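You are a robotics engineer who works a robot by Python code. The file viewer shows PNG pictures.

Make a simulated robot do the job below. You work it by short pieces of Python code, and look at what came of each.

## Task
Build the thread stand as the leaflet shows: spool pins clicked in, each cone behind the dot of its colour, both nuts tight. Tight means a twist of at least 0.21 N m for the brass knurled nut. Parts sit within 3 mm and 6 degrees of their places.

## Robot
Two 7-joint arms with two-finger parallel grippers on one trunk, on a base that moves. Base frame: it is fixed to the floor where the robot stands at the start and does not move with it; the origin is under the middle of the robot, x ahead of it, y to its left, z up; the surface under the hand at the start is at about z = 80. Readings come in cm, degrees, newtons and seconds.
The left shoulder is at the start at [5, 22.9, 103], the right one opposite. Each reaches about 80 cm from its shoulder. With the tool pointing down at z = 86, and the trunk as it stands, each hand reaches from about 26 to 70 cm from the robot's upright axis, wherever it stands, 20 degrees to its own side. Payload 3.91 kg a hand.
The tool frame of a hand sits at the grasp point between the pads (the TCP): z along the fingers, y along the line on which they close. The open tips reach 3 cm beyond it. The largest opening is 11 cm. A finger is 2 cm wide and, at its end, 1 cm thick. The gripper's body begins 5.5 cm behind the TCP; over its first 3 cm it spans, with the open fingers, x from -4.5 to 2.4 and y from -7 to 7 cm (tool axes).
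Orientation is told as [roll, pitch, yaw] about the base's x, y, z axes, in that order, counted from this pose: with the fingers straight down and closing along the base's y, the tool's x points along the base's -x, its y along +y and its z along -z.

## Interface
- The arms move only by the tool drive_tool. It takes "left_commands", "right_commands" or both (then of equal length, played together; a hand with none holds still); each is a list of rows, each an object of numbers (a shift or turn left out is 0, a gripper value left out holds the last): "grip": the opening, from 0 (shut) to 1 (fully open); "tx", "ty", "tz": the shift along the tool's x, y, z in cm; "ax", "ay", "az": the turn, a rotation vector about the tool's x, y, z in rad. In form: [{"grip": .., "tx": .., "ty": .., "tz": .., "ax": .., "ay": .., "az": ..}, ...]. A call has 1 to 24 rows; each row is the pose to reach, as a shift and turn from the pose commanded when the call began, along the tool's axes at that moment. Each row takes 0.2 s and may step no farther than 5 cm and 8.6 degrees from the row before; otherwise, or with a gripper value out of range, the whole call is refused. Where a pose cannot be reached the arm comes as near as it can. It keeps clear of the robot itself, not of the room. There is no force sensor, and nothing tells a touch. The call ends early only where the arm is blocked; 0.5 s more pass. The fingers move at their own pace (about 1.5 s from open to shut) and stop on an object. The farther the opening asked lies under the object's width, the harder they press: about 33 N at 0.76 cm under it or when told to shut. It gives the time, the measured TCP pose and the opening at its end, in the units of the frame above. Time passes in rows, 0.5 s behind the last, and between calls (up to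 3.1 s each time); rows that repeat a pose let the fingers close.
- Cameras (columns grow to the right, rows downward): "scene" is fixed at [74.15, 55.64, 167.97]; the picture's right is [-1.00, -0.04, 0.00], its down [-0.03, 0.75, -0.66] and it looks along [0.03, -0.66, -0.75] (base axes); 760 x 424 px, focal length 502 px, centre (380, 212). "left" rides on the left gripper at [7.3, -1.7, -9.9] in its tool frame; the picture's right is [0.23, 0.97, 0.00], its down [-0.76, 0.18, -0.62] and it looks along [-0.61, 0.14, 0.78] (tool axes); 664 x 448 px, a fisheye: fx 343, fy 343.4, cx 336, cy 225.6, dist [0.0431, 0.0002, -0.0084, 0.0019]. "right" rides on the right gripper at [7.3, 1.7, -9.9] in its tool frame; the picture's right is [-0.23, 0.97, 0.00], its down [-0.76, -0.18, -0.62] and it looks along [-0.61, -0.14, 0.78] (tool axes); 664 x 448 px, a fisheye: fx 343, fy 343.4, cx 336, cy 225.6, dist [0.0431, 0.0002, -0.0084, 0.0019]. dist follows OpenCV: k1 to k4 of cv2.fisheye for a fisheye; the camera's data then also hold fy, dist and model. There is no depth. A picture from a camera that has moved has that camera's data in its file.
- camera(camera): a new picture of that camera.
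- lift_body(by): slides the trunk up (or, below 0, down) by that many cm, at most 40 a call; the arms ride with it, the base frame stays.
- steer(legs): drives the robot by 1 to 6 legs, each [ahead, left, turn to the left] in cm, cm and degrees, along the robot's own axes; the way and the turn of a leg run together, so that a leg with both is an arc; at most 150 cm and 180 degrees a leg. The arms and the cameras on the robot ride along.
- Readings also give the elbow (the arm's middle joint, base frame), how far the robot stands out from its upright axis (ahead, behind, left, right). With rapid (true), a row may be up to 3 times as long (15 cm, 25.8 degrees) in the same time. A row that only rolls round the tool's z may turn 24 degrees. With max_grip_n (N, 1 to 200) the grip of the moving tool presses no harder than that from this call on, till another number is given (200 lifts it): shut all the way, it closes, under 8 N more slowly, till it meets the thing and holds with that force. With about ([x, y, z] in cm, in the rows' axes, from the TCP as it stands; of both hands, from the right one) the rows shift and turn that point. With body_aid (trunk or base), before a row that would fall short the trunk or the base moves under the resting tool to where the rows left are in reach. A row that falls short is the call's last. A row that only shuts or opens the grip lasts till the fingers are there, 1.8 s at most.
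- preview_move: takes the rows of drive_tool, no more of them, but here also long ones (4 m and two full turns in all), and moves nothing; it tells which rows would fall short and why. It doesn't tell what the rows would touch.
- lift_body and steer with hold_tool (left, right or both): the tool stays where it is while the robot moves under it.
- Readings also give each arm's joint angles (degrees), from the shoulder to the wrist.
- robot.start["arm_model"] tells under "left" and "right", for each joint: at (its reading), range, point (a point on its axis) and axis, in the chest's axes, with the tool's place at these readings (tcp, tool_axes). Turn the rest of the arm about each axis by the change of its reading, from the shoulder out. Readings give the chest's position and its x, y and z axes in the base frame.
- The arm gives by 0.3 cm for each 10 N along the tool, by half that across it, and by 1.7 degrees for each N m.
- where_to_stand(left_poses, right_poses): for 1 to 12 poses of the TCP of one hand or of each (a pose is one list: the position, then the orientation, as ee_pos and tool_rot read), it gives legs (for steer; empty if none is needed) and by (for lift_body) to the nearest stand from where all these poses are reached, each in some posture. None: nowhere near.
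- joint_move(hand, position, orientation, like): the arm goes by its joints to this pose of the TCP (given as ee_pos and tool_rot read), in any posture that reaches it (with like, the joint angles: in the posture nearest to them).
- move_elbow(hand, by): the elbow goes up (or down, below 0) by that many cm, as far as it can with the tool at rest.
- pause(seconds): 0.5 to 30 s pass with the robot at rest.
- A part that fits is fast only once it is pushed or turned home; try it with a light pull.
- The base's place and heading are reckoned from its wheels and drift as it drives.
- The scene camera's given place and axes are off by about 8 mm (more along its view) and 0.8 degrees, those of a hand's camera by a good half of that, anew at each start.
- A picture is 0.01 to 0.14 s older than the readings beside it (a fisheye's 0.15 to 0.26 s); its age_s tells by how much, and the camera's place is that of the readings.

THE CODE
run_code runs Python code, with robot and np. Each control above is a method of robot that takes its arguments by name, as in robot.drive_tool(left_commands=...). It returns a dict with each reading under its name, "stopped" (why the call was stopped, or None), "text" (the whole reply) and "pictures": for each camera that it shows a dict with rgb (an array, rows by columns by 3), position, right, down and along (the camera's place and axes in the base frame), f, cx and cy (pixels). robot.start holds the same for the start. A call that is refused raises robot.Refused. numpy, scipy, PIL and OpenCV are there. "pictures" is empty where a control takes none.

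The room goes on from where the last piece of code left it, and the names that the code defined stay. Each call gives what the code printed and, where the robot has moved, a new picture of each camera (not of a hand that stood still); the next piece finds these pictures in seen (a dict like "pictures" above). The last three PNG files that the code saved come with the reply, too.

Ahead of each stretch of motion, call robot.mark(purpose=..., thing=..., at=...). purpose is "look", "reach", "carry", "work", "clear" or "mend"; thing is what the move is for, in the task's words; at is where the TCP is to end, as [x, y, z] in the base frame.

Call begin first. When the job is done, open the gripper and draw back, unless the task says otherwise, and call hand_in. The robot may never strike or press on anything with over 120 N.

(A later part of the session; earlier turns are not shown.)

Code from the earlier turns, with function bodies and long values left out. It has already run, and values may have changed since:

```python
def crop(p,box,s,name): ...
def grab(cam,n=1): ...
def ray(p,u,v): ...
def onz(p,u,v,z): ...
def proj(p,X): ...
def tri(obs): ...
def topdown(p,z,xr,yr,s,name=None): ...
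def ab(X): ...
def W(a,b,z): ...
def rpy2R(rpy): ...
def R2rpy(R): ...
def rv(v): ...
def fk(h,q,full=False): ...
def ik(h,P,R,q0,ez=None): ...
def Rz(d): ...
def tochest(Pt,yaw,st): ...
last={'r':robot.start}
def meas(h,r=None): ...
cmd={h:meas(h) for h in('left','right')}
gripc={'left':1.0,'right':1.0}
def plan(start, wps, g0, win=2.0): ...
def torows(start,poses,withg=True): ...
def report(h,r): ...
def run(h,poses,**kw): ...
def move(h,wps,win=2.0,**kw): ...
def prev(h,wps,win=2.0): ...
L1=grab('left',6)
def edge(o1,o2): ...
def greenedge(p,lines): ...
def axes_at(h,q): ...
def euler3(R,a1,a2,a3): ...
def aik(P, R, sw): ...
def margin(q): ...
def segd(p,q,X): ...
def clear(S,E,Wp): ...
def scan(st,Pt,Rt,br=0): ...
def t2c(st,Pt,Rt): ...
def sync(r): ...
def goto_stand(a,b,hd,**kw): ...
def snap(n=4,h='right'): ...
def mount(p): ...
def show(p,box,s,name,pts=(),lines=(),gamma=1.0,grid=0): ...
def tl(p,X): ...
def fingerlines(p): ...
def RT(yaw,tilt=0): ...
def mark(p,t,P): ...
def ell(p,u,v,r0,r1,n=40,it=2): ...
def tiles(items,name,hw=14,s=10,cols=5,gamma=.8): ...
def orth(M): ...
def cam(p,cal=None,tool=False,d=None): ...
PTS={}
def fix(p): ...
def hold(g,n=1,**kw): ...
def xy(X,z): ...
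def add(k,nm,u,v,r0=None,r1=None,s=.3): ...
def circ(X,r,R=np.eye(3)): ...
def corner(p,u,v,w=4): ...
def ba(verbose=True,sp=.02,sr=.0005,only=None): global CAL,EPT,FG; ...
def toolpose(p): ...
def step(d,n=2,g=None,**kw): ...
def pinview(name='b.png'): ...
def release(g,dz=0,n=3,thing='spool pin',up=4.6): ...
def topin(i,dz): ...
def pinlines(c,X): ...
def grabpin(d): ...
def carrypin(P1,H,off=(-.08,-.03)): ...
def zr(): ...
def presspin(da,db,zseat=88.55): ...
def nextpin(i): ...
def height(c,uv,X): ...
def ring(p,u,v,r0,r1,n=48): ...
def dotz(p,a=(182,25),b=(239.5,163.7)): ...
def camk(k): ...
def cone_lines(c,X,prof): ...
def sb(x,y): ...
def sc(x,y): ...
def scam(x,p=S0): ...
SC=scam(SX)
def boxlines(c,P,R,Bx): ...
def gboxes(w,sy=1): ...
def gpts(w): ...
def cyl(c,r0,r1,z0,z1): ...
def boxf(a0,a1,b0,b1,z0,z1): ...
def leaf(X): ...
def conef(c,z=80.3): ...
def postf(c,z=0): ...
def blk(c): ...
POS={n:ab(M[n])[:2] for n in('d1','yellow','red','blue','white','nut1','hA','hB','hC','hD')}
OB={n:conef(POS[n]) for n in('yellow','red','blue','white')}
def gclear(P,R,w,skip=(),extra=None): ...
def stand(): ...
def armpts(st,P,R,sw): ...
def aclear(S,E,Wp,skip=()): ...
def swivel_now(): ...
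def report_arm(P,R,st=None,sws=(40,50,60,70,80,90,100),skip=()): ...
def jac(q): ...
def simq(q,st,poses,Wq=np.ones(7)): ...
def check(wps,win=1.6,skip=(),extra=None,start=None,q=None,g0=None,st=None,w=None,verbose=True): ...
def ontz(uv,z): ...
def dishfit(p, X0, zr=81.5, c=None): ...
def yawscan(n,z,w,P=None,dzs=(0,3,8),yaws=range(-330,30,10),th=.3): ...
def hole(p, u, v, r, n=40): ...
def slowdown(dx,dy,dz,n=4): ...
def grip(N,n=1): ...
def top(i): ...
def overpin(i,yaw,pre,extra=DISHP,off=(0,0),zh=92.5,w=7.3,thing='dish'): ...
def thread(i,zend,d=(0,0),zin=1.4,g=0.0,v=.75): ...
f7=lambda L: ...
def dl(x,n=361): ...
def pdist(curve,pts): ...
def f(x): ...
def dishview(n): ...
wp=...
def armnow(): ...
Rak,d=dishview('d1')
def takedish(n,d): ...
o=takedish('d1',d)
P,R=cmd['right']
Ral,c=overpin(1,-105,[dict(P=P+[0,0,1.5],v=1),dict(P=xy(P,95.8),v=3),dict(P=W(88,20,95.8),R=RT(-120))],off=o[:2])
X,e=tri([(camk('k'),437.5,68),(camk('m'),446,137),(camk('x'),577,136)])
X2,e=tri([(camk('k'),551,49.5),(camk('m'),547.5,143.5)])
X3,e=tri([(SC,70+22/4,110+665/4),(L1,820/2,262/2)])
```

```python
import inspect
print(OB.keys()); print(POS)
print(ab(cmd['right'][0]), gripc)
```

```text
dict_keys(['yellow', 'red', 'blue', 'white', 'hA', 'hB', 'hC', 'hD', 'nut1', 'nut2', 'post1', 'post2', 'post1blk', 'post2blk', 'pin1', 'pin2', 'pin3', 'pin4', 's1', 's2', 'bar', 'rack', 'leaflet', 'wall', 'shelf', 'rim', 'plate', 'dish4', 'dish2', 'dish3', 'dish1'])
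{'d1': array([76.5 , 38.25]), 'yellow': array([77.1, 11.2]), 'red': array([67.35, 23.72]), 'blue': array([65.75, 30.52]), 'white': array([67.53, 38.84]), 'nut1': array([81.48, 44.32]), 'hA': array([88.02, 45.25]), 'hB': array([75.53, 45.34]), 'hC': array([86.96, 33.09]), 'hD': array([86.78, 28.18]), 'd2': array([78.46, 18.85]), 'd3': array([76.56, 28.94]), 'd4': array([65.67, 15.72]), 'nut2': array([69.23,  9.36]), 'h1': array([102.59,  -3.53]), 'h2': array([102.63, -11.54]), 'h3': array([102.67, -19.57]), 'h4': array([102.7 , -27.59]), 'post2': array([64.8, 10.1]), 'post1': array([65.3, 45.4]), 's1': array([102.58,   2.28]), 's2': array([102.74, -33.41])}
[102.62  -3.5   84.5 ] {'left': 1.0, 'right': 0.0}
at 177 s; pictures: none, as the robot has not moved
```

```python
for n in ['hD','hC','hA','hB']:
    for z in (84.7,85.2):
        yawscan(n,z,5.0,yaws=range(-200,10,10),th=.4)
p=robot.camera(camera='scene')['pictures']['scene']
from PIL import Image
Image.fromarray(p['rgb']).resize((1520,848),Image.LANCZOS).save('a.png')
Image.fromarray(robot.camera(camera='right')['pictures']['right']['rgb']).resize((1328,896),Image.LANCZOS).save('b.png')
```

```text
hD [(-140, 0.57, 'hC'), (-130, 0.72, 'rim'), (-120, 0.7, 'rim'), (-110, 0.7, 'rim'), (-100, 0.7, 'rim'), (-90, 0.7, 'rim'), (-80, 0.7, 'rim'), (-70, 0.7, 'rim'), (-60, 0.55, 'rack')]
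hD [(-140, 0.57, 'rack'), (-130, 1.04, 'rack'), (-120, 1.2, 'rim'), (-110, 1.2, 'rim'), (-100, 1.2, 'rim'), (-90, 1.2, 'rim'), (-80, 1.2, 'rim'), (-70, 1.15, 'rack'), (-60, 0.55, 'rack')]
hC [(-140, 0.6, 'hD'), (-130, 0.7, 'rim'), (-120, 0.7, 'rim'), (-110, 0.7, 'rim'), (-100, 0.7, 'rim'), (-90, 0.7, 'rim'), (-80, 0.7, 'rim'), (-70, 0.7, 'rim'), (-60, 0.7, 'rim'), (-50, 0.7, 'rim')]
hC [(-140, 0.67, 'hD'), (-130, 1.2, 'rim'), (-120, 1.2, 'rim'), (-110, 1.2, 'rim'), (-100, 1.2, 'rim'), (-90, 1.2, 'rim'), (-80, 1.2, 'rim'), (-70, 1.2, 'rim'), (-60, 1.2, 'rim'), (-50, 1.03, 'hD'), (-40, 0.43, 'hD')]
hA [(-200, 0.7, 'rim'), (-190, 0.44, 'leaflet'), (-130, 0.7, 'rim'), (-120, 0.7, 'rim'), (-110, 0.7, 'rim'), (-100, 0.7, 'rim'), (-90, 0.7, 'rim'), (-80, 0.7, 'rim'), (-70, 0.7, 'rim'), (-60, 0.7, 'rim'), (-50, 0.7, 'rim'), (-40, 0.7, 'rim'), (-30, 0.7, 'rim'), (-20, 0.7, 'rim'), (-10, 0.7, 'rim'), (0, 0.7, 'rim')]
hA [(-200, 1.11, 'leaflet'), (-190, 0.62, 'leaflet'), (-130, 0.99, 'leaflet'), (-120, 1.2, 'rim'), (-110, 1.2, 'rim'), (-100, 1.2, 'rim'), (-90, 1.2, 'rim'), (-80, 1.2, 'rim'), (-70, 1.2, 'rim'), (-60, 1.2, 'rim'), (-50, 1.2, 'rim'), (-40, 1.2, 'rim'), (-30, 1.2, 'rim'), (-20, 1.2, 'rim'), (-10, 1.2, 'rim'), (0, 1.2, 'rim')]
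hB [(-200, 0.7, 'rim'), (-190, 0.7, 'rim'), (-180, 0.7, 'rim'), (-170, 0.7, 'rim'), (-160, 0.7, 'rim'), (-150, 0.7, 'rim'), (-140, 0.7, 'rim'), (-130, 0.7, 'rim'), (-120, 0.7, 'rim'), (-110, 0.7, 'rim'), (-100, 0.89, 'rim'), (-90, 1.01, 'nut1'), (-80, 0.89, 'rim'), (-70, 0.7, 'rim'), (-60, 0.7, 'rim'), (-50, 0.7, 'rim'), (-40, 0.7, 'rim'), (-30, 0.7, 'rim'), (-20, 0.7, 'rim'), (-10, 0.7, 'rim')]
hB [(-200, 1.2, 'rim'), (-190, 1.2, 'rim'), (-180, 1.2, 'rim'), (-170, 1.2, 'rim'), (-160, 1.2, 'rim'), (-150, 1.2, 'rim'), (-140, 1.2, 'rim'), (-130, 1.2, 'rim'), (-120, 1.15, 'nut1'), (-110, 1.16, 'nut1'), (-100, 1.24, 'nut1'), (-90, 1.17, 'nut1'), (-80, 1.14, 'nut1'), (-70, 1.2, 'rim'), (-60, 1.2, 'rim'), (-50, 1.2, 'rim'), (-40, 1.2, 'rim'), (-30, 1.2, 'rim'), (-20, 1.2, 'rim'), (-10, 1.2, 'rim')]
at 177 s; pictures: a.png, b.png
```

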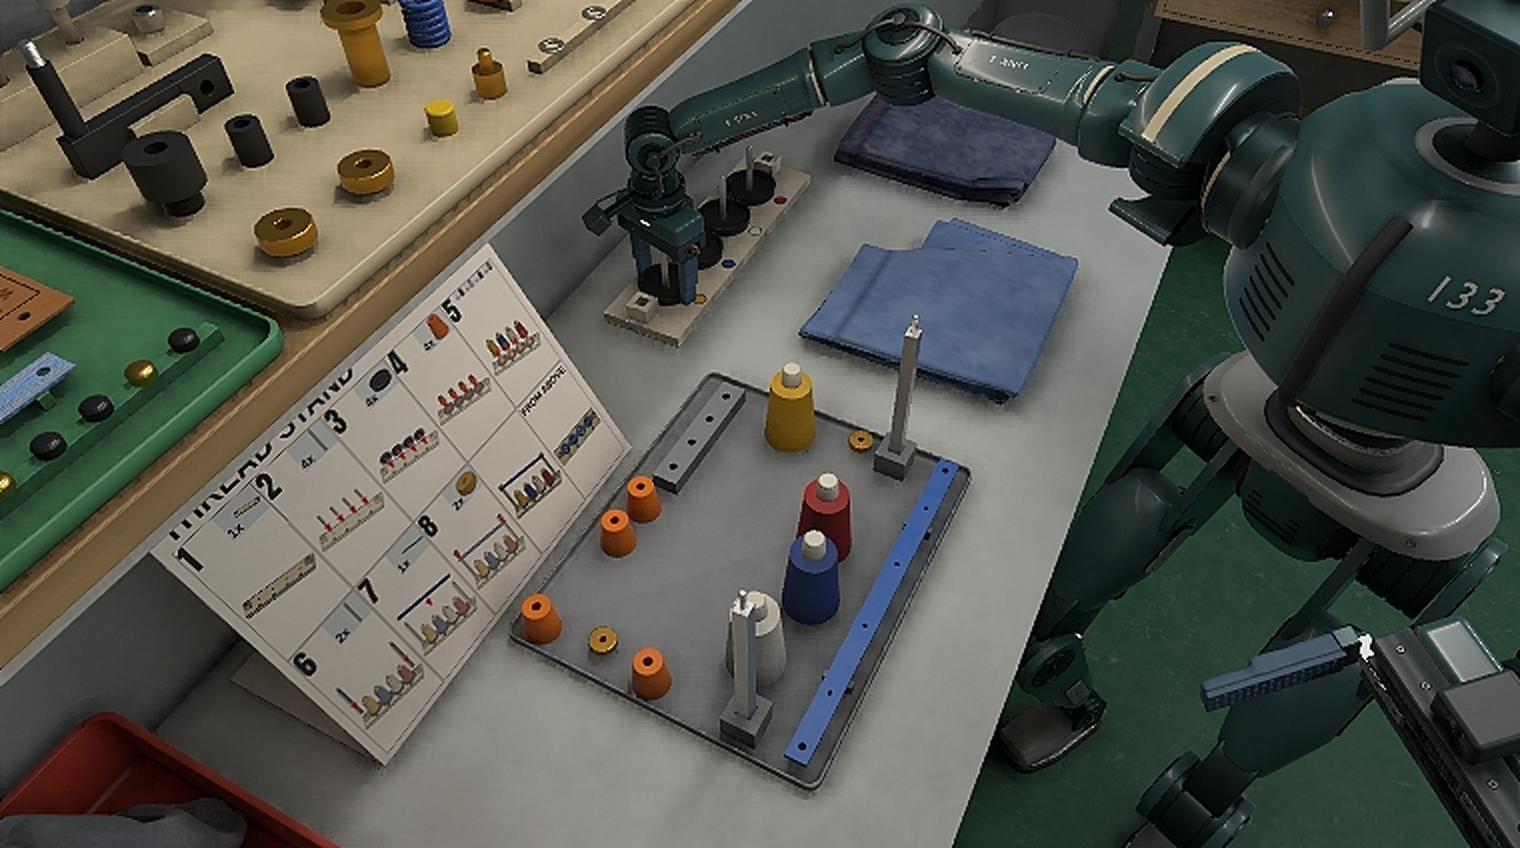

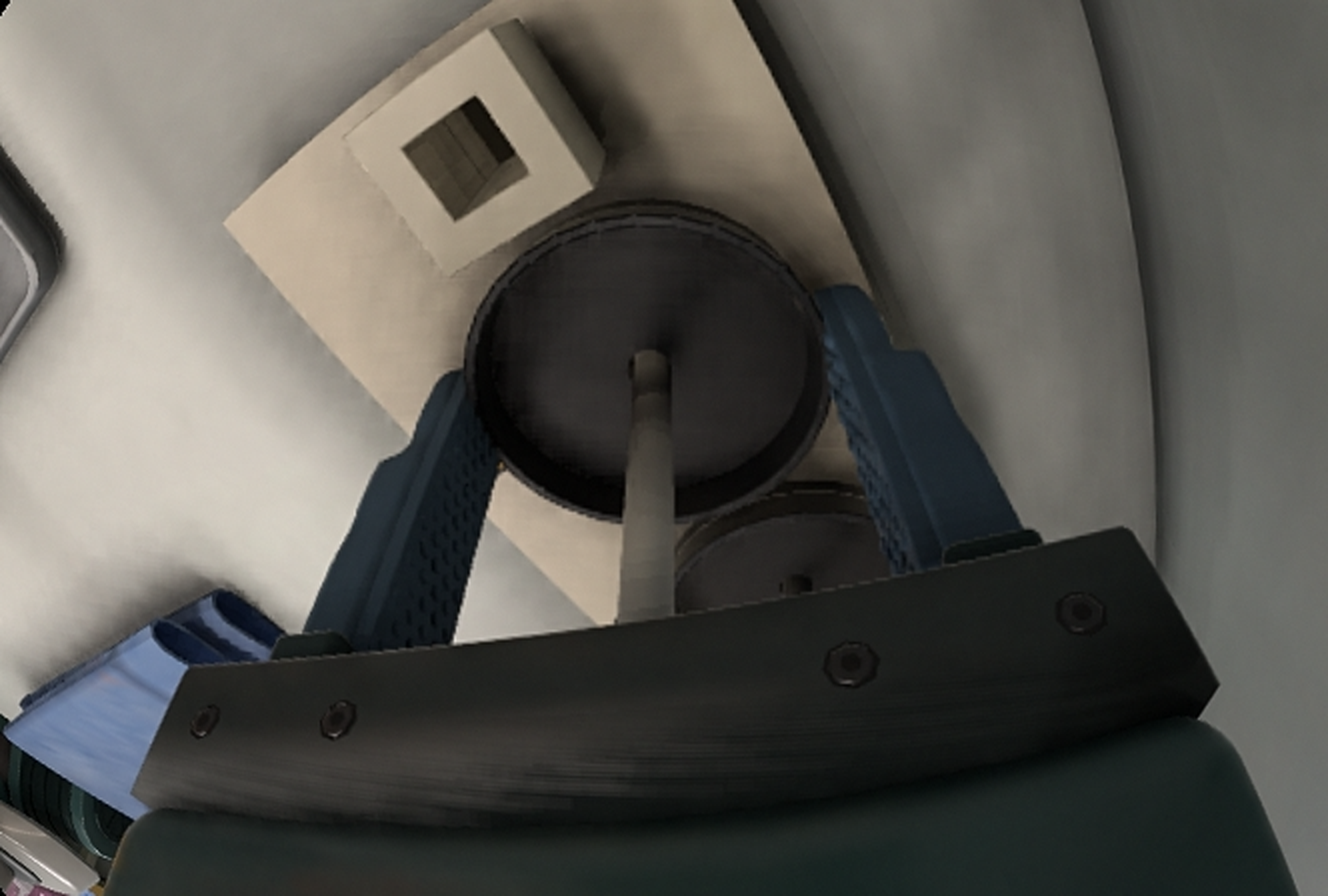

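```python
def chk(wps,th=.6,**kw):
    win=kw.get('win',1.6);st=kw.get('st') or stand();skip=kw.get('skip',());extra=kw.get('extra');w=kw.get('w')
    o=check(wps,**kw)
    ps=plan(kw.get('start') or cmd['right'],wps,gripc['right'] if kw.get('g0') is None else kw['g0'],win)
    m=min(gclear(P,R,g*11 if w is None else w,skip,extra) for P,R,g in ps)
    if m[0]<th: raise RuntimeError('too close %s'%(m,))
    return o
P,R=cmd['right']
wp=[dict(P=xy(P,91),g=.8,v=3.5),dict(P=W(97,2,94.5),g=.5),dict(P=W(88,18,95),R=RT(-92),g=.5),dict(P=W(86.8,28.1,93),R=RT(-90)),dict(P=W(86.8,28.1,88.6),v=2.5)]
chk(wp,g0=.8,skip=['dish1','plate'],th=.3)
```

```text
15 rows; hand (1.38, 'pin1', 3) arm (7.1, 'wall', 0) joint margin (29, 5) reach 56.4 end q [ 84.  44. -95.  57. -88.  79. -16.] elbow [ 76.8   0.3 113. ]
at 177 s; pictures: none, as the robot has not moved
```

```python
run('right',release(.8,0,n=2,thing='dish',up=7))
mark('reach','orange holder',W(86.8,28.1,84.9))
move('right',wp,win=1.6)
p=snap(6);c=cam(p);print(ab(c['P']))
show(p,(0,0,664,448),2,'a.png',pts=[proj(c,W(*POS[n],84.14)) for n in('hD','hC','hA','hB')],grid=50,gamma=.8)
```

```text
t=178.1 right abz=[102.56  -3.58  84.62] rpy=[0.0, -0.5, -128.9] w=8.72 err(abz)=[-0.06 -0.08  0.12] erot=[-0.39  0.31  0.3 ] q=[76.5, 77.6, -100.5, 51.1, -77.1, 70.2, -42.1] elbow=[ 77.74 -17.07 113.31] chest=[ 25.12  -4.01 115.81] stop=None
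t=181.6 right abz=[86.79 28.09 88.46] rpy=[0.1, -0.3, -114.2] w=5.46 err(abz)=[-0.01 -0.01 -0.14] erot=[-0.31  0.03  0.  ] q=[84.0, 44.7, -95.9, 56.9, -88.2, 79.5, -16.0] elbow=[ 76.62   0.46 113.18] chest=[ 25.1   -3.91 115.56] stop=None
[86.69 28.14 88.36]
at 182 s; pictures: scene, right, a.png
```

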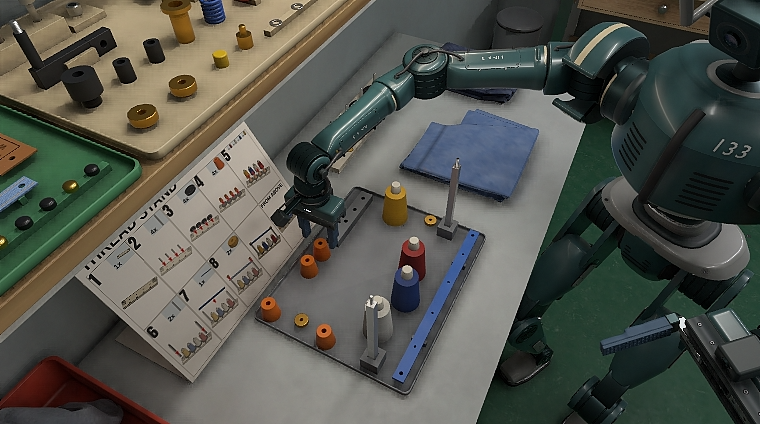

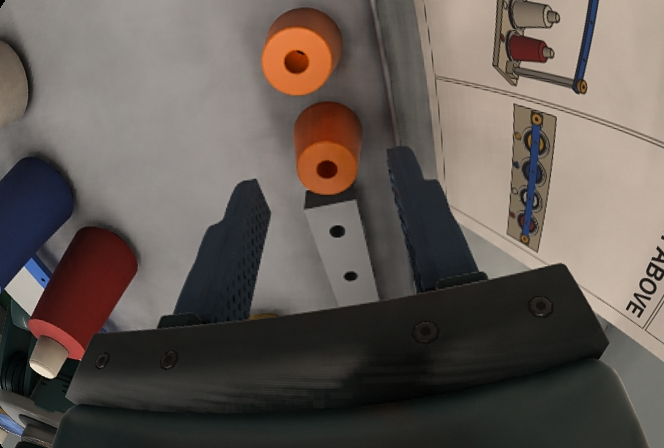

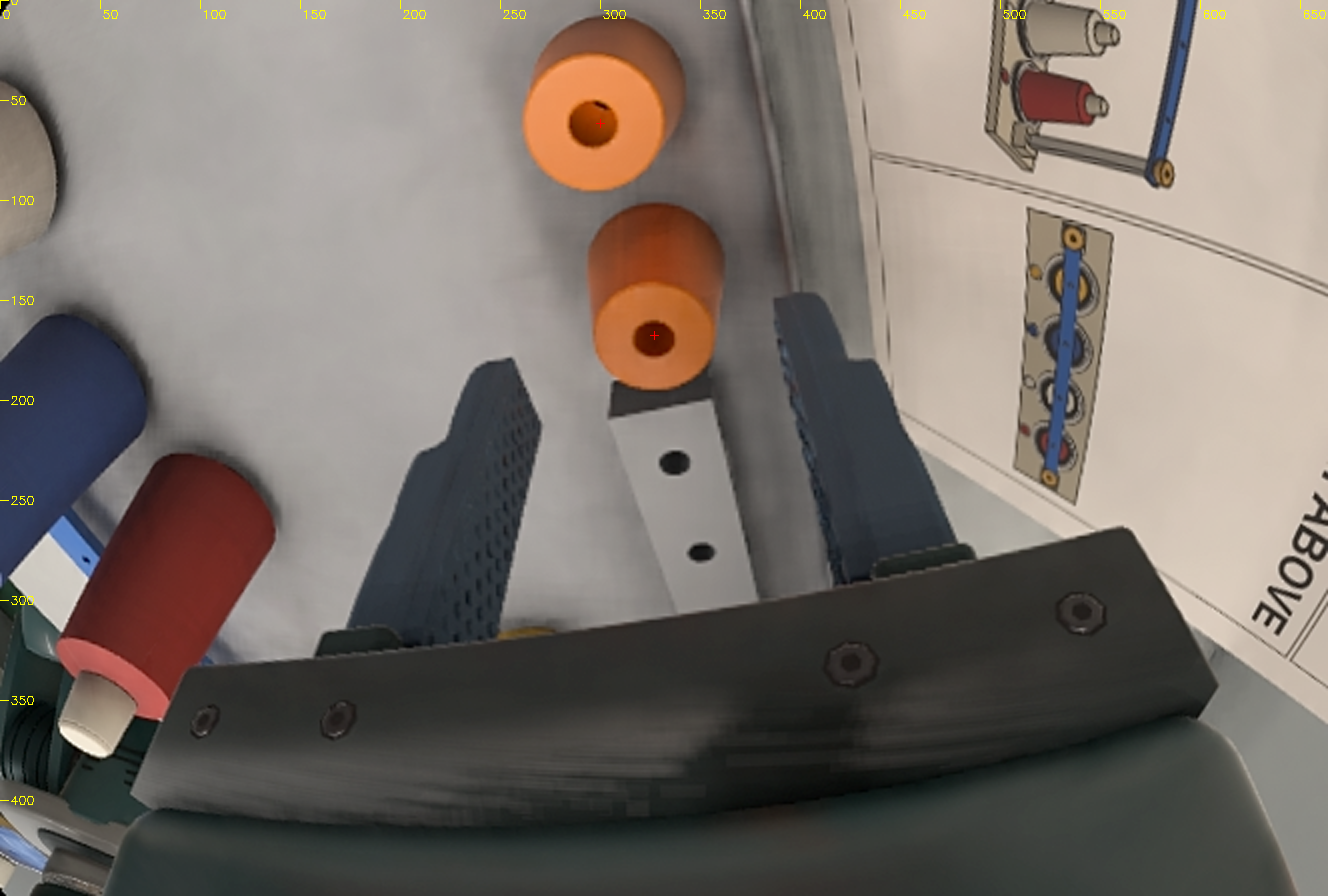

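```python
for n,(u,v,r) in dict(hD=(326.5,169,10),hC=(296,61.5,12)).items():
    uv=hole(p,u,v,r);X=onz(c,*uv,84.14) if True else None
    print(n,uv,ab(X),tl(c,X))
    uv2,ax,e=ell(p,u,v-1,24,38);print(uv2,ax,e,ab(onz(c,*uv2,84.14)))
```

```text
hD [326.45 169.04] [86.75 28.1  84.14] [118.68  76.7    4.03]
[326.2  168.04] [30.42 26.4 ] 0.2901304005310923 [86.75 28.15 84.14]
hC [296.07  61.58] [86.82 33.12 84.14] [123.7   76.77   4.03]
[296.02  61.12] [34.92 33.68] 0.11851247889756608 [86.82 33.14 84.14]
at 182 s; pictures: none, as the robot has not moved
```

```python
POS['hD']=np.array([86.75,28.12]);POS['hC']=np.array([86.82,33.13])
P,R=cmd['right']
run('right',[(W(86.78,28.12,z),R,.5) for z in(87.4,86.3,85.5,85.0)])
if zr()-85.0>.35: raise RuntimeError('blocked')
w=grip(20);print(w)
p=snap(6);c=cam(p);ct=cam(p,tool=True);print(ab(c['P']))
show(p,(220,100,440,320),4,'a.png',pts=[proj(ct,np.array([0,0,z])) for z in(0.8,4.7)],grid=20,gamma=.8)
```

```text
t=182.7 right abz=[86.74 28.08 84.83] rpy=[0.1, -0.3, -114.2] w=5.46 err(abz)=[-0.04 -0.04 -0.17] erot=[-0.31  0.03  0.  ] q=[80.2, 43.1, -96.1, 53.9, -88.4, 75.8, -17.2] elbow=[ 75.97   1.11 111.43] chest=[ 25.11  -3.9  115.56] stop=None
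t=184.1 right abz=[86.74 28.08 84.84] rpy=[0.1, -0.3, -114.2] w=3.18 err(abz)=[-0.04 -0.04 -0.16] erot=[-0.31  0.03  0.  ] q=[80.2, 43.1, -96.1, 53.9, -88.5, 75.7, -17.2] elbow=[ 75.97   1.11 111.43] chest=[ 25.1   -3.91 115.56] stop=None
3.18
[86.72 28.09 84.82]
at 184 s; pictures: scene, right, a.png
```

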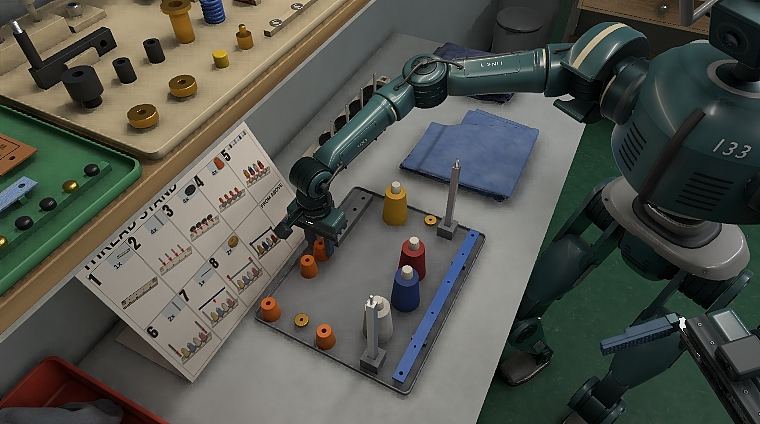

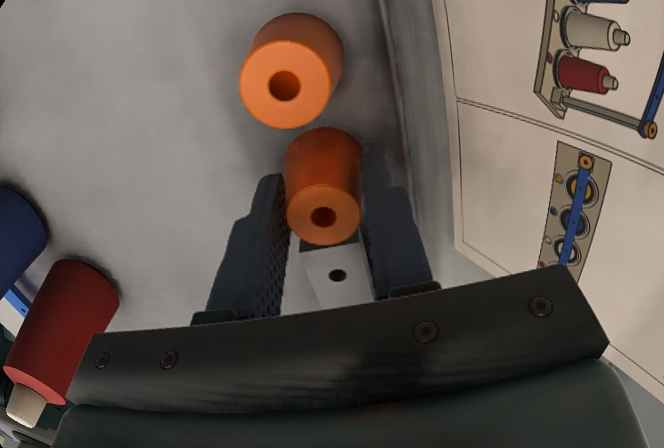

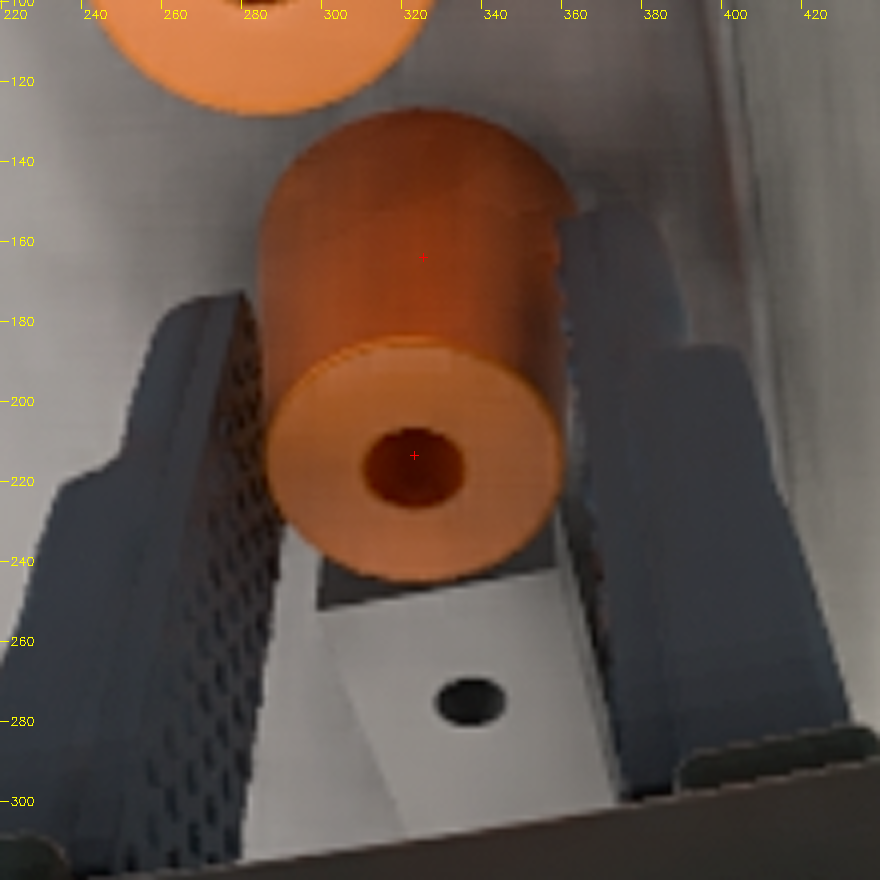

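```python
uv=hole(p,323.3,216.5,11);print(uv,ontz(uv,.68))
Hg=dict(p=p,uv=uv)
HOLP=np.vstack([circ([0,0,4.6],1.85),circ([0,0,.7],1.3)])
OB.pop('hD')
P,R=cmd['right']
def over(i,yaw,pre,extra,w,thing,zh,zseat,off=(0,0),zc=None,th=.6,go=True):
    R=RT(yaw);X=top(i)-R@[*off,0]
    wp=pre+[dict(P=xy(X,zc or zh+2),R=R),dict(P=xy(X,zh),v=1.2)];chk(wp,extra=extra,w=w,skip=['pin%d'%i,'rim'],th=th)
    if not go: return
    mark('carry',thing,xy(X,zseat));move('right',wp,win=1.6)
    p=snap(6);c=cam(p);print(ab(c['P']))
    show(p,(0,0,664,448),2,'a.png',pts=[proj(c,PTS[n]) for n in('ydot','bdot','wdot','rdot','pc3','s2a','s1a','s1c','t1','t2','t3','t4')],grid=50,gamma=.8);return p,c
pre=[dict(P=xy(P,90),v=3),dict(P=W(88,20,96)),dict(P=W(99,0,97))]
over(4,-95,pre,HOLP,3.18,'orange holder',94.0,86.1,go=False,th=.1)
check([dict(P=xy(top(4),86.1))],start=(xy(top(4),94),RT(-95)),q=check(pre+[dict(P=xy(top(4),94),R=RT(-95))],verbose=False)['q'],skip=['pin4'],w=4.6)
```

```text
[323.05 216.68] [-0.06 -0.02  0.68]
20 rows; hand (1.27, 'rack', 0) arm (6.9, 'wall', 18) joint margin (24, 12) reach 57.5 end q [ 95. 102. -99.  47. -88.  86. -78.] elbow [ 72.8 -29.4 114.9]
4 rows; hand (0.65, 'dish4', 3) arm (6.9, 'wall', 0) joint margin (25, 3) reach 58.3 end q [  93.   97. -122.   42.  -68.   71.  -82.] elbow [ 74.2 -27.4 114.4]
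at 184 s; pictures: none, as the robot has not moved
```

```python
p,c=over(4,-95,pre,HOLP,3.18,'orange holder',94.0,86.1,off=(-.05,0))
ct=cam(p,tool=True)
uv=hole(p,323.3,216.5,11);print(uv,ontz(uv,.68))
show(p,(220,80,440,300),4,'b.png',pts=[proj(ct,np.array([0,0,z])) for z in(0.7,4.6)],lines=[proj(c,np.array([PTS['h4'],PTS['t4']])),(proj(ct,circ([-.06,-.02,4.57],1.85)),(0,255,255))],grid=20,gamma=.8)
```

```text
20 rows; hand (1.27, 'rack', 0) arm (6.9, 'wall', 18) joint margin (24, 12) reach 57.4 end q [ 95. 102. -99.  48. -88.  86. -78.] elbow [ 72.8 -29.4 114.9]
t=188.5 right abz=[102.66 -27.63  93.96] rpy=[0.1, -0.2, -119.2] w=3.18 err(abz)=[-0.1   0.05 -0.04] erot=[-0.22  0.01  0.  ] q=[92.4, 101.5, -98.4, 45.9, -86.5, 85.4, -79.0] elbow=[ 72.93 -28.86 115.35] chest=[ 25.15  -4.02 115.72] stop=None
[102.66 -27.64  93.87]
[323.   216.46] [-0.05 -0.02  0.68]
at 189 s; pictures: scene, right, a.png, b.png
```

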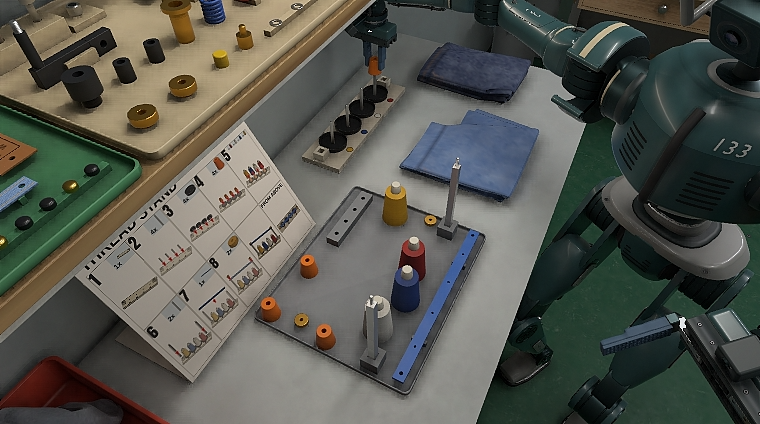

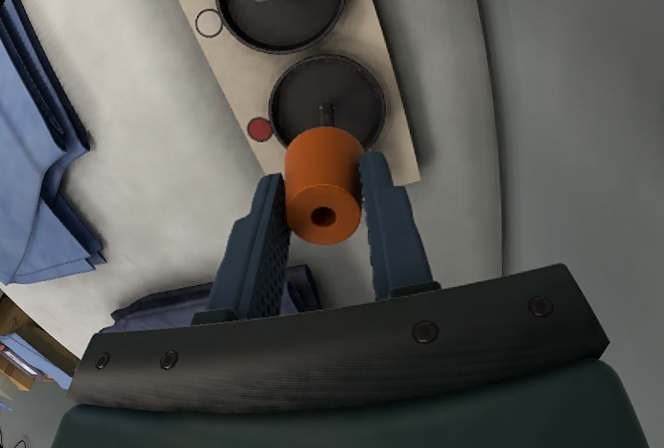

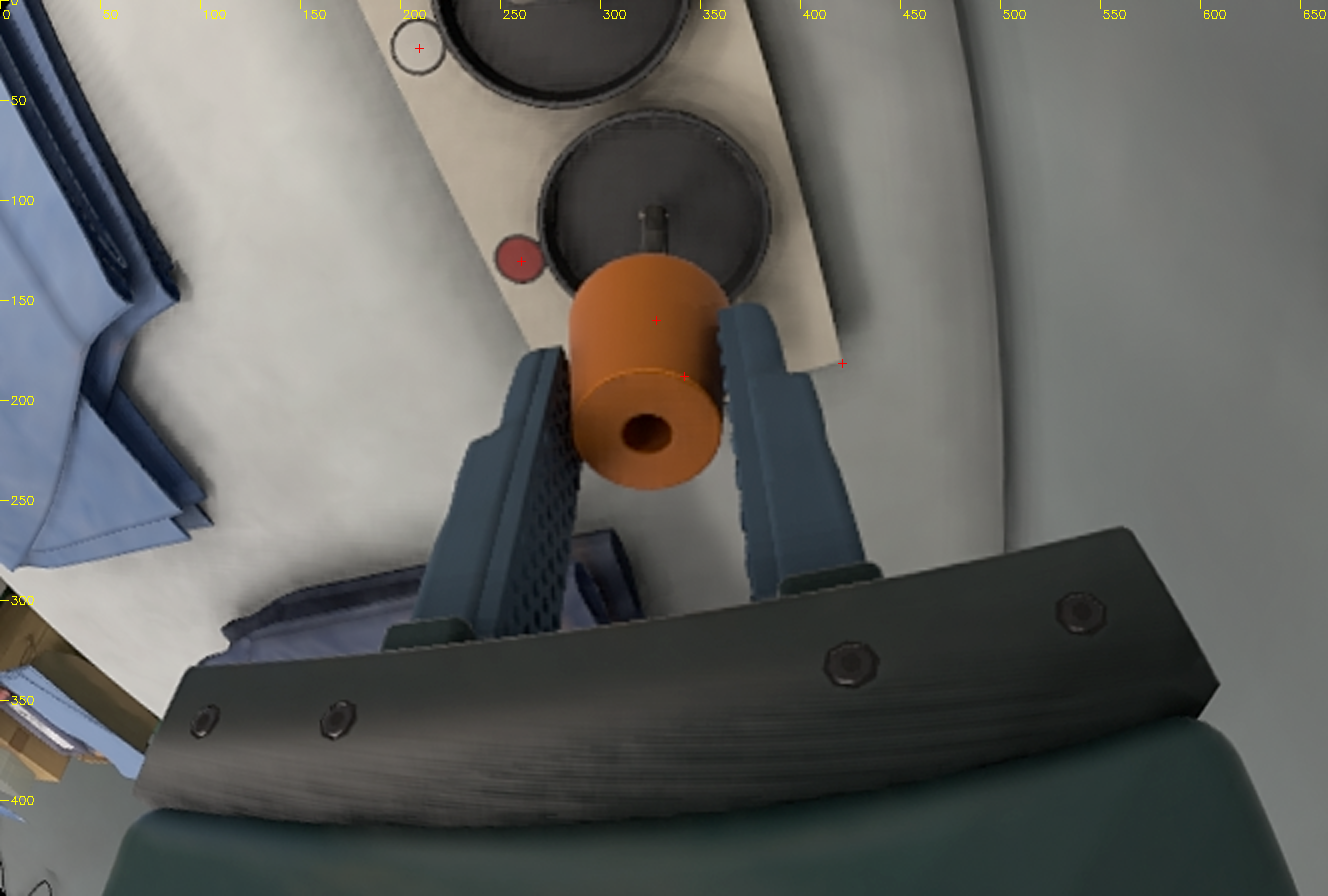

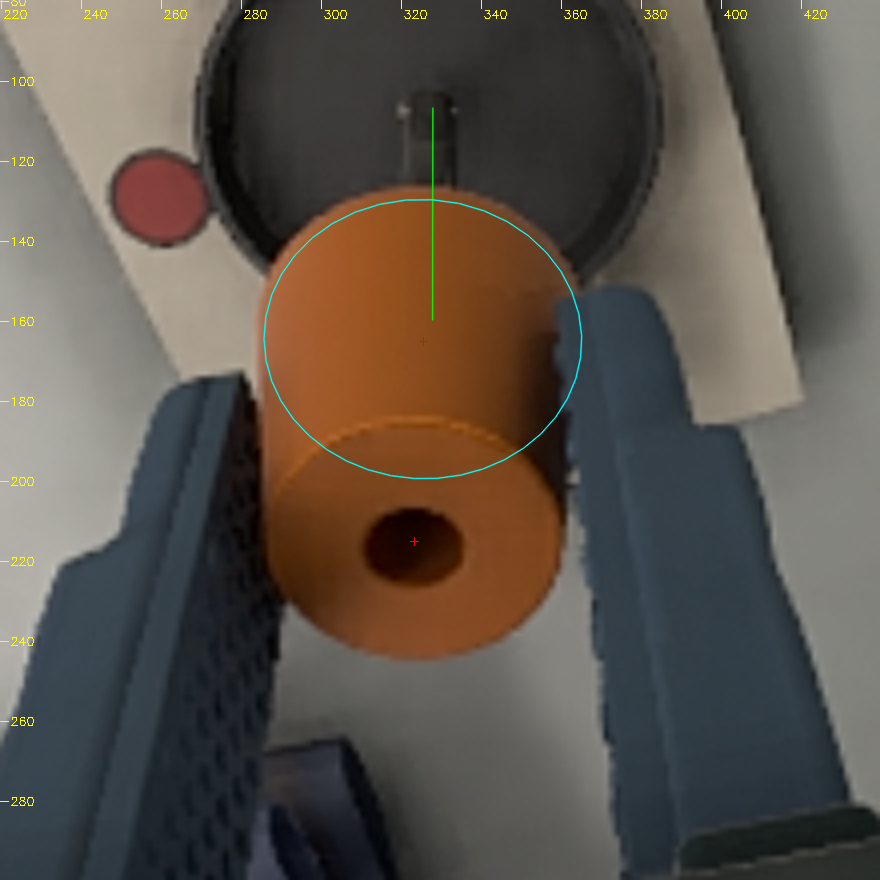

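```python
thread(4,86.15,d=(.02,-.04),zin=1.6,v=1.0)
p=snap(6);c=cam(p);print(ab(c['P']))
show(p,(180,60,480,330),3,'a.png',grid=20,gamma=.8)
```

```text
t=189.8 right abz=[102.74 -27.79  92.57] rpy=[0.1, -0.2, -119.2] w=3.18 err(abz)=[-0.04 -0.07  0.17] erot=[-0.22  0.01  0.  ] q=[91.9, 100.6, -102.5, 44.7, -83.0, 82.3, -79.7] elbow=[ 73.08 -28.52 115.45] chest=[ 25.14  -4.01 115.72] stop=None
t=191.7 right abz=[102.69 -27.63  86.59] rpy=[0.1, -0.2, -119.2] w=3.18 err(abz)=[-0.06 -0.05  0.44] erot=[-0.22  0.01  0.  ] q=[89.0, 96.0, -120.8, 40.5, -65.0, 70.1, -83.3] elbow=[ 73.93 -26.36 114.51] chest=[ 25.07  -4.01 115.92] stop=None
[102.65 -27.61  86.46]
at 192 s; pictures: scene, right, a.png
```

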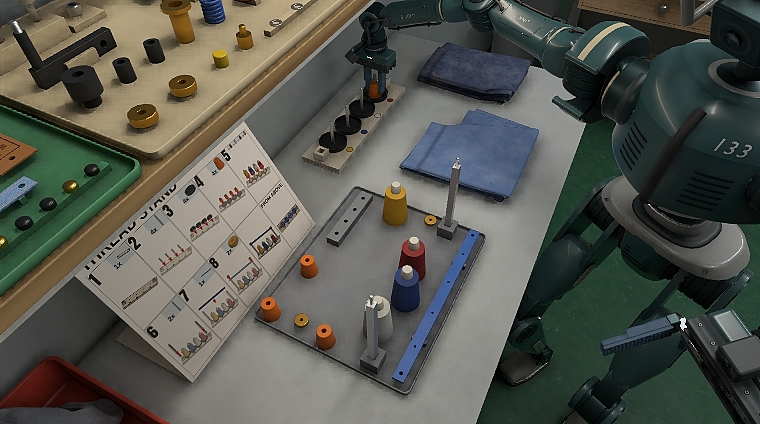

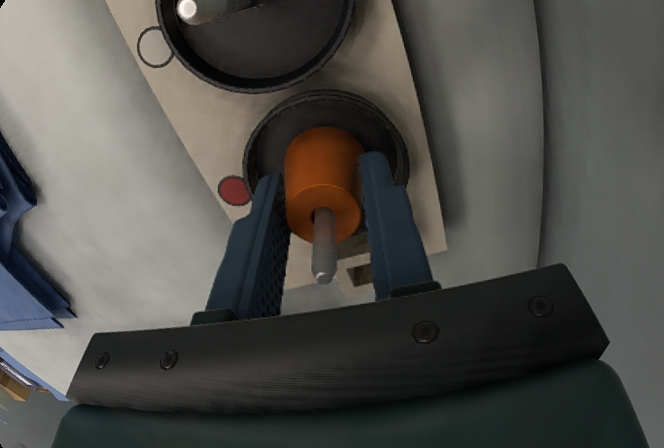

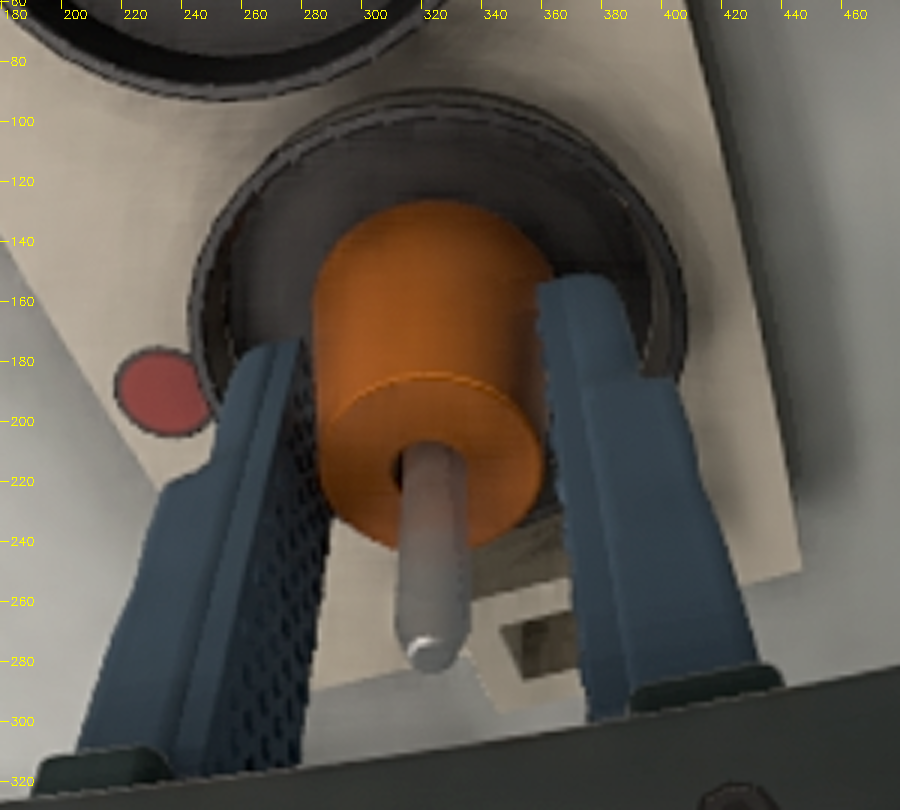

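```python
ct=cam(p,tool=True)
for z in(-2.0,-2.2,-2.4,-2.6):print(z,ontz((322,276.5),z))
print(ab(onz(c,232.5,190.5,81.22)),ab(PTS['rdot']))
OB['hold4']=[conef(*ab(PTS['h4'])[:2],81.5,85.45,1.95,1.3)] if False else OB.get('hold4',[])
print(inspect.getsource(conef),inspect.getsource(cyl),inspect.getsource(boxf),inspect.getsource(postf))
```

```text
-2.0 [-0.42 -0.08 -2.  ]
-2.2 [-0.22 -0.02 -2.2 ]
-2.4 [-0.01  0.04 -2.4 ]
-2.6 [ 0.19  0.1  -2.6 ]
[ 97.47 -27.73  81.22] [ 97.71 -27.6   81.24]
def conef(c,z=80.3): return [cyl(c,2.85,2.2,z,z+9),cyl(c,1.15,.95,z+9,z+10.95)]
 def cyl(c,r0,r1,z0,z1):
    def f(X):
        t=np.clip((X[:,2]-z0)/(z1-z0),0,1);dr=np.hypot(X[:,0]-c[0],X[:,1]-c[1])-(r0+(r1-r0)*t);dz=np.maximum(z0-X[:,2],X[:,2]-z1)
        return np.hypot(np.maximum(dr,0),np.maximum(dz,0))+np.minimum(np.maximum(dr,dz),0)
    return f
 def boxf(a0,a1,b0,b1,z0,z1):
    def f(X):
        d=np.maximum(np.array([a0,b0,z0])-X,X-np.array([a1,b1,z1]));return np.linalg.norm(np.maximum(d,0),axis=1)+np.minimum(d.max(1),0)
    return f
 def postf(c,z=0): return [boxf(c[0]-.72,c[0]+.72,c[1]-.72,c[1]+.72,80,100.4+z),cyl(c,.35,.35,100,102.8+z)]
at 192 s; pictures: none, as the robot has not moved
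```

```python
def addhold(i): OB['hold%d'%i]=[cyl(ab(PTS['h%d'%i])[:2],1.97,1.32,81.5,85.5)]
addhold(4)
P,R=cmd['right']
wp=[dict(P=xy(P,92.3),g=.5,v=3.5),dict(P=W(101,-20,95)),dict(P=W(96,2,95.5)),dict(P=W(87.5,20,95),R=RT(-90)),dict(P=W(*POS['hC'],92.5)),dict(P=W(*POS['hC'],88.4),v=2.5)]
chk(wp,g0=.5,skip=['dish4','plate'],th=.5)
run('right',release(.5,.1,n=2,thing='orange holder',up=6))
mark('reach','orange holder',W(*POS['hC'],84.9))
move('right',wp,win=1.6)
p=snap(6);c=cam(p);print(ab(c['P']))
uv=hole(p,*proj(c,W(*POS['hC'],84.14)),10);X=ab(onz(c,*uv,84.14));print(uv,X)
show(p,(0,0,664,448),2,'a.png',pts=[uv]+[proj(c,W(*POS[n],84.14)) for n in('hA','hB')],grid=50,gamma=.8)
```

```text
21 rows; hand (1.18, 'hold4', 0) arm (6.9, 'post2', 20) joint margin (28, 5) reach 59.3 end q [ 83.  30. -93.  36. -88.  81. -23.] elbow [ 73.3   6.7 112.2]
t=192.3 right abz=[102.65 -27.55  86.23] rpy=[0.1, -0.3, -119.1] w=5.43 err(abz)=[-0.1   0.02 -0.02] erot=[-0.31  0.06  0.1 ] q=[88.9, 96.0, -120.9, 40.7, -65.0, 69.9, -83.2] elbow=[ 73.93 -26.36 114.51] chest=[ 25.13  -4.02 115.9 ] stop=None
t=196.9 right abz=[86.87 33.14 88.2 ] rpy=[-0.2, -0.3, -114.1] w=5.43 err(abz)=[ 0.05  0.01 -0.2 ] erot=[-0.19  0.31  0.1 ] q=[83.3, 31.2, -95.5, 36.1, -86.0, 80.4, -23.5] elbow=[ 73.1    6.78 112.07] chest=[ 25.04  -3.96 115.74] stop=None
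[86.73 33.15 88.17]
[327.16 169.96] [86.83 33.16 84.14]
at 197 s; pictures: scene, right, a.png
```

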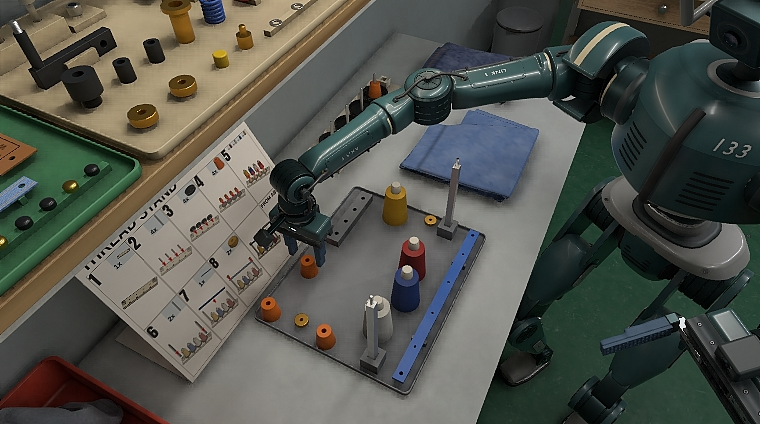

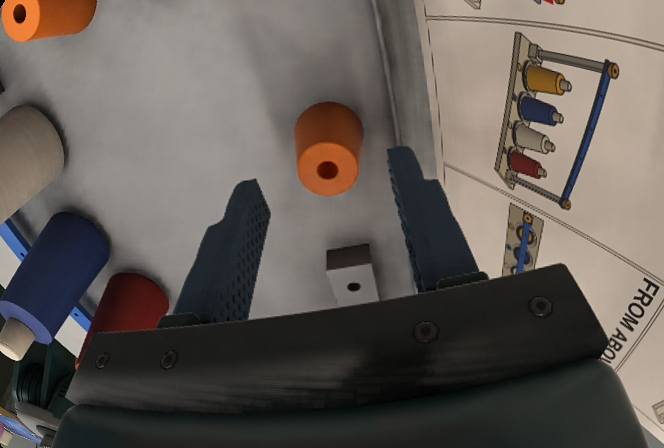

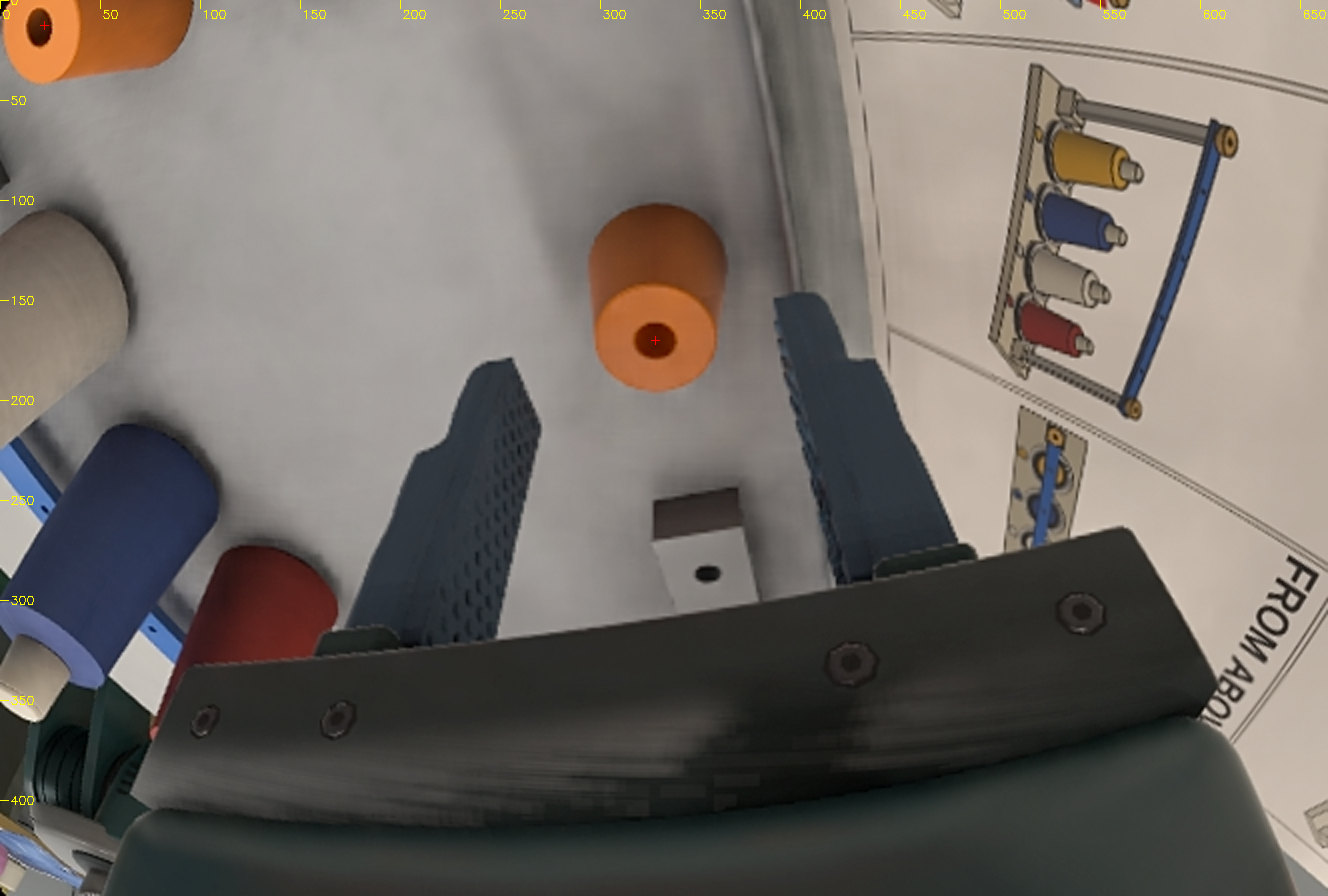

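```python
def pickholder(n,d):
    P,R=cmd['right'];P1=P+W(*d,0);z0=P[2]
    run('right',[(xy(P1,z),R,gripc['right']) for z in(87.3,86.3,85.5,85.05)])
    if zr()-85.05>.35: raise RuntimeError('blocked')
    w=grip(20);p=snap(4);zg=cam(p)['P'][2];uv=hole(p,323.3,216.5,11);o=ontz(uv,zg-84.14);print(w,zg,uv,o)
    if not(2.9<w<3.45) or np.hypot(*o[:2])>.35: raise RuntimeError('bad grasp')
    OB.pop(n);return w,zg,o
w,zg,o=pickholder('hC',(.07,0))
P,R=cmd['right']
pre=[dict(P=xy(P,90),v=3),dict(P=W(88,22,96)),dict(P=W(99,0,97))]
p,c=over(3,-95,pre,HOLP,w,'orange holder',94.0,86.2,off=o[:2])
def holdview(p,i,o):
    c=cam(p);ct=cam(p,tool=True);uv=hole(p,323.3,216.5,11);print(uv,ontz(uv,o[2]))
    show(p,(220,80,440,300),4,'b.png',pts=[proj(ct,np.array([o[0],o[1],z])) for z in(o[2],o[2]+3.9)],lines=[proj(c,np.array([PTS['h%d'%i],PTS['t%d'%i]])),(proj(ct,circ([o[0],o[1],o[2]+3.9],1.97)),(0,255,255))],grid=20,gamma=.8)
holdview(p,3,o)
```

```text
t=198.0 right abz=[86.79 33.17 84.94] rpy=[-0.2, -0.2, -114.1] w=5.43 err(abz)=[-0.1   0.04 -0.11] erot=[-0.1   0.26  0.1 ] q=[79.8, 28.9, -95.3, 31.6, -85.8, 77.3, -25.8] elbow=[ 72.38   7.66 110.39] chest=[ 25.05  -3.96 115.74] stop=None
t=199.4 right abz=[86.78 33.19 84.95] rpy=[-0.2, -0.2, -114.1] w=3.15 err(abz)=[-0.11  0.06 -0.1 ] erot=[-0.1   0.26  0.1 ] q=[79.8, 28.9, -95.3, 31.6, -85.9, 77.3, -25.8] elbow=[ 72.38   7.66 110.39] chest=[ 25.05  -3.97 115.74] stop=None
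3.15 84.89354860452474 [322.54 215.12] [-0.04 -0.03  0.75]
19 rows; hand (2.93, 'leaflet', 9) arm (5.5, 'post2', 0) joint margin (25, 10) reach 59.7 end q [ 94.  98. -99.  56. -88.  86. -65.] elbow [ 74.  -27.7 115.3]
t=203.7 right abz=[102.75 -19.66  94.04] rpy=[0.0, -0.2, -119.1] w=3.15 err(abz)=[-0.07 -0.09  0.04] erot=[-0.17  0.1   0.1 ] q=[93.8, 98.2, -98.5, 55.3, -88.1, 85.8, -66.2] elbow=[ 73.69 -27.33 115.35] chest=[ 25.04  -4.05 115.67] stop=None
[102.72 -19.6   93.93]
[322.52 214.83] [-0.03 -0.03  0.75]
at 204 s; pictures: scene, right, a.png, b.png
```

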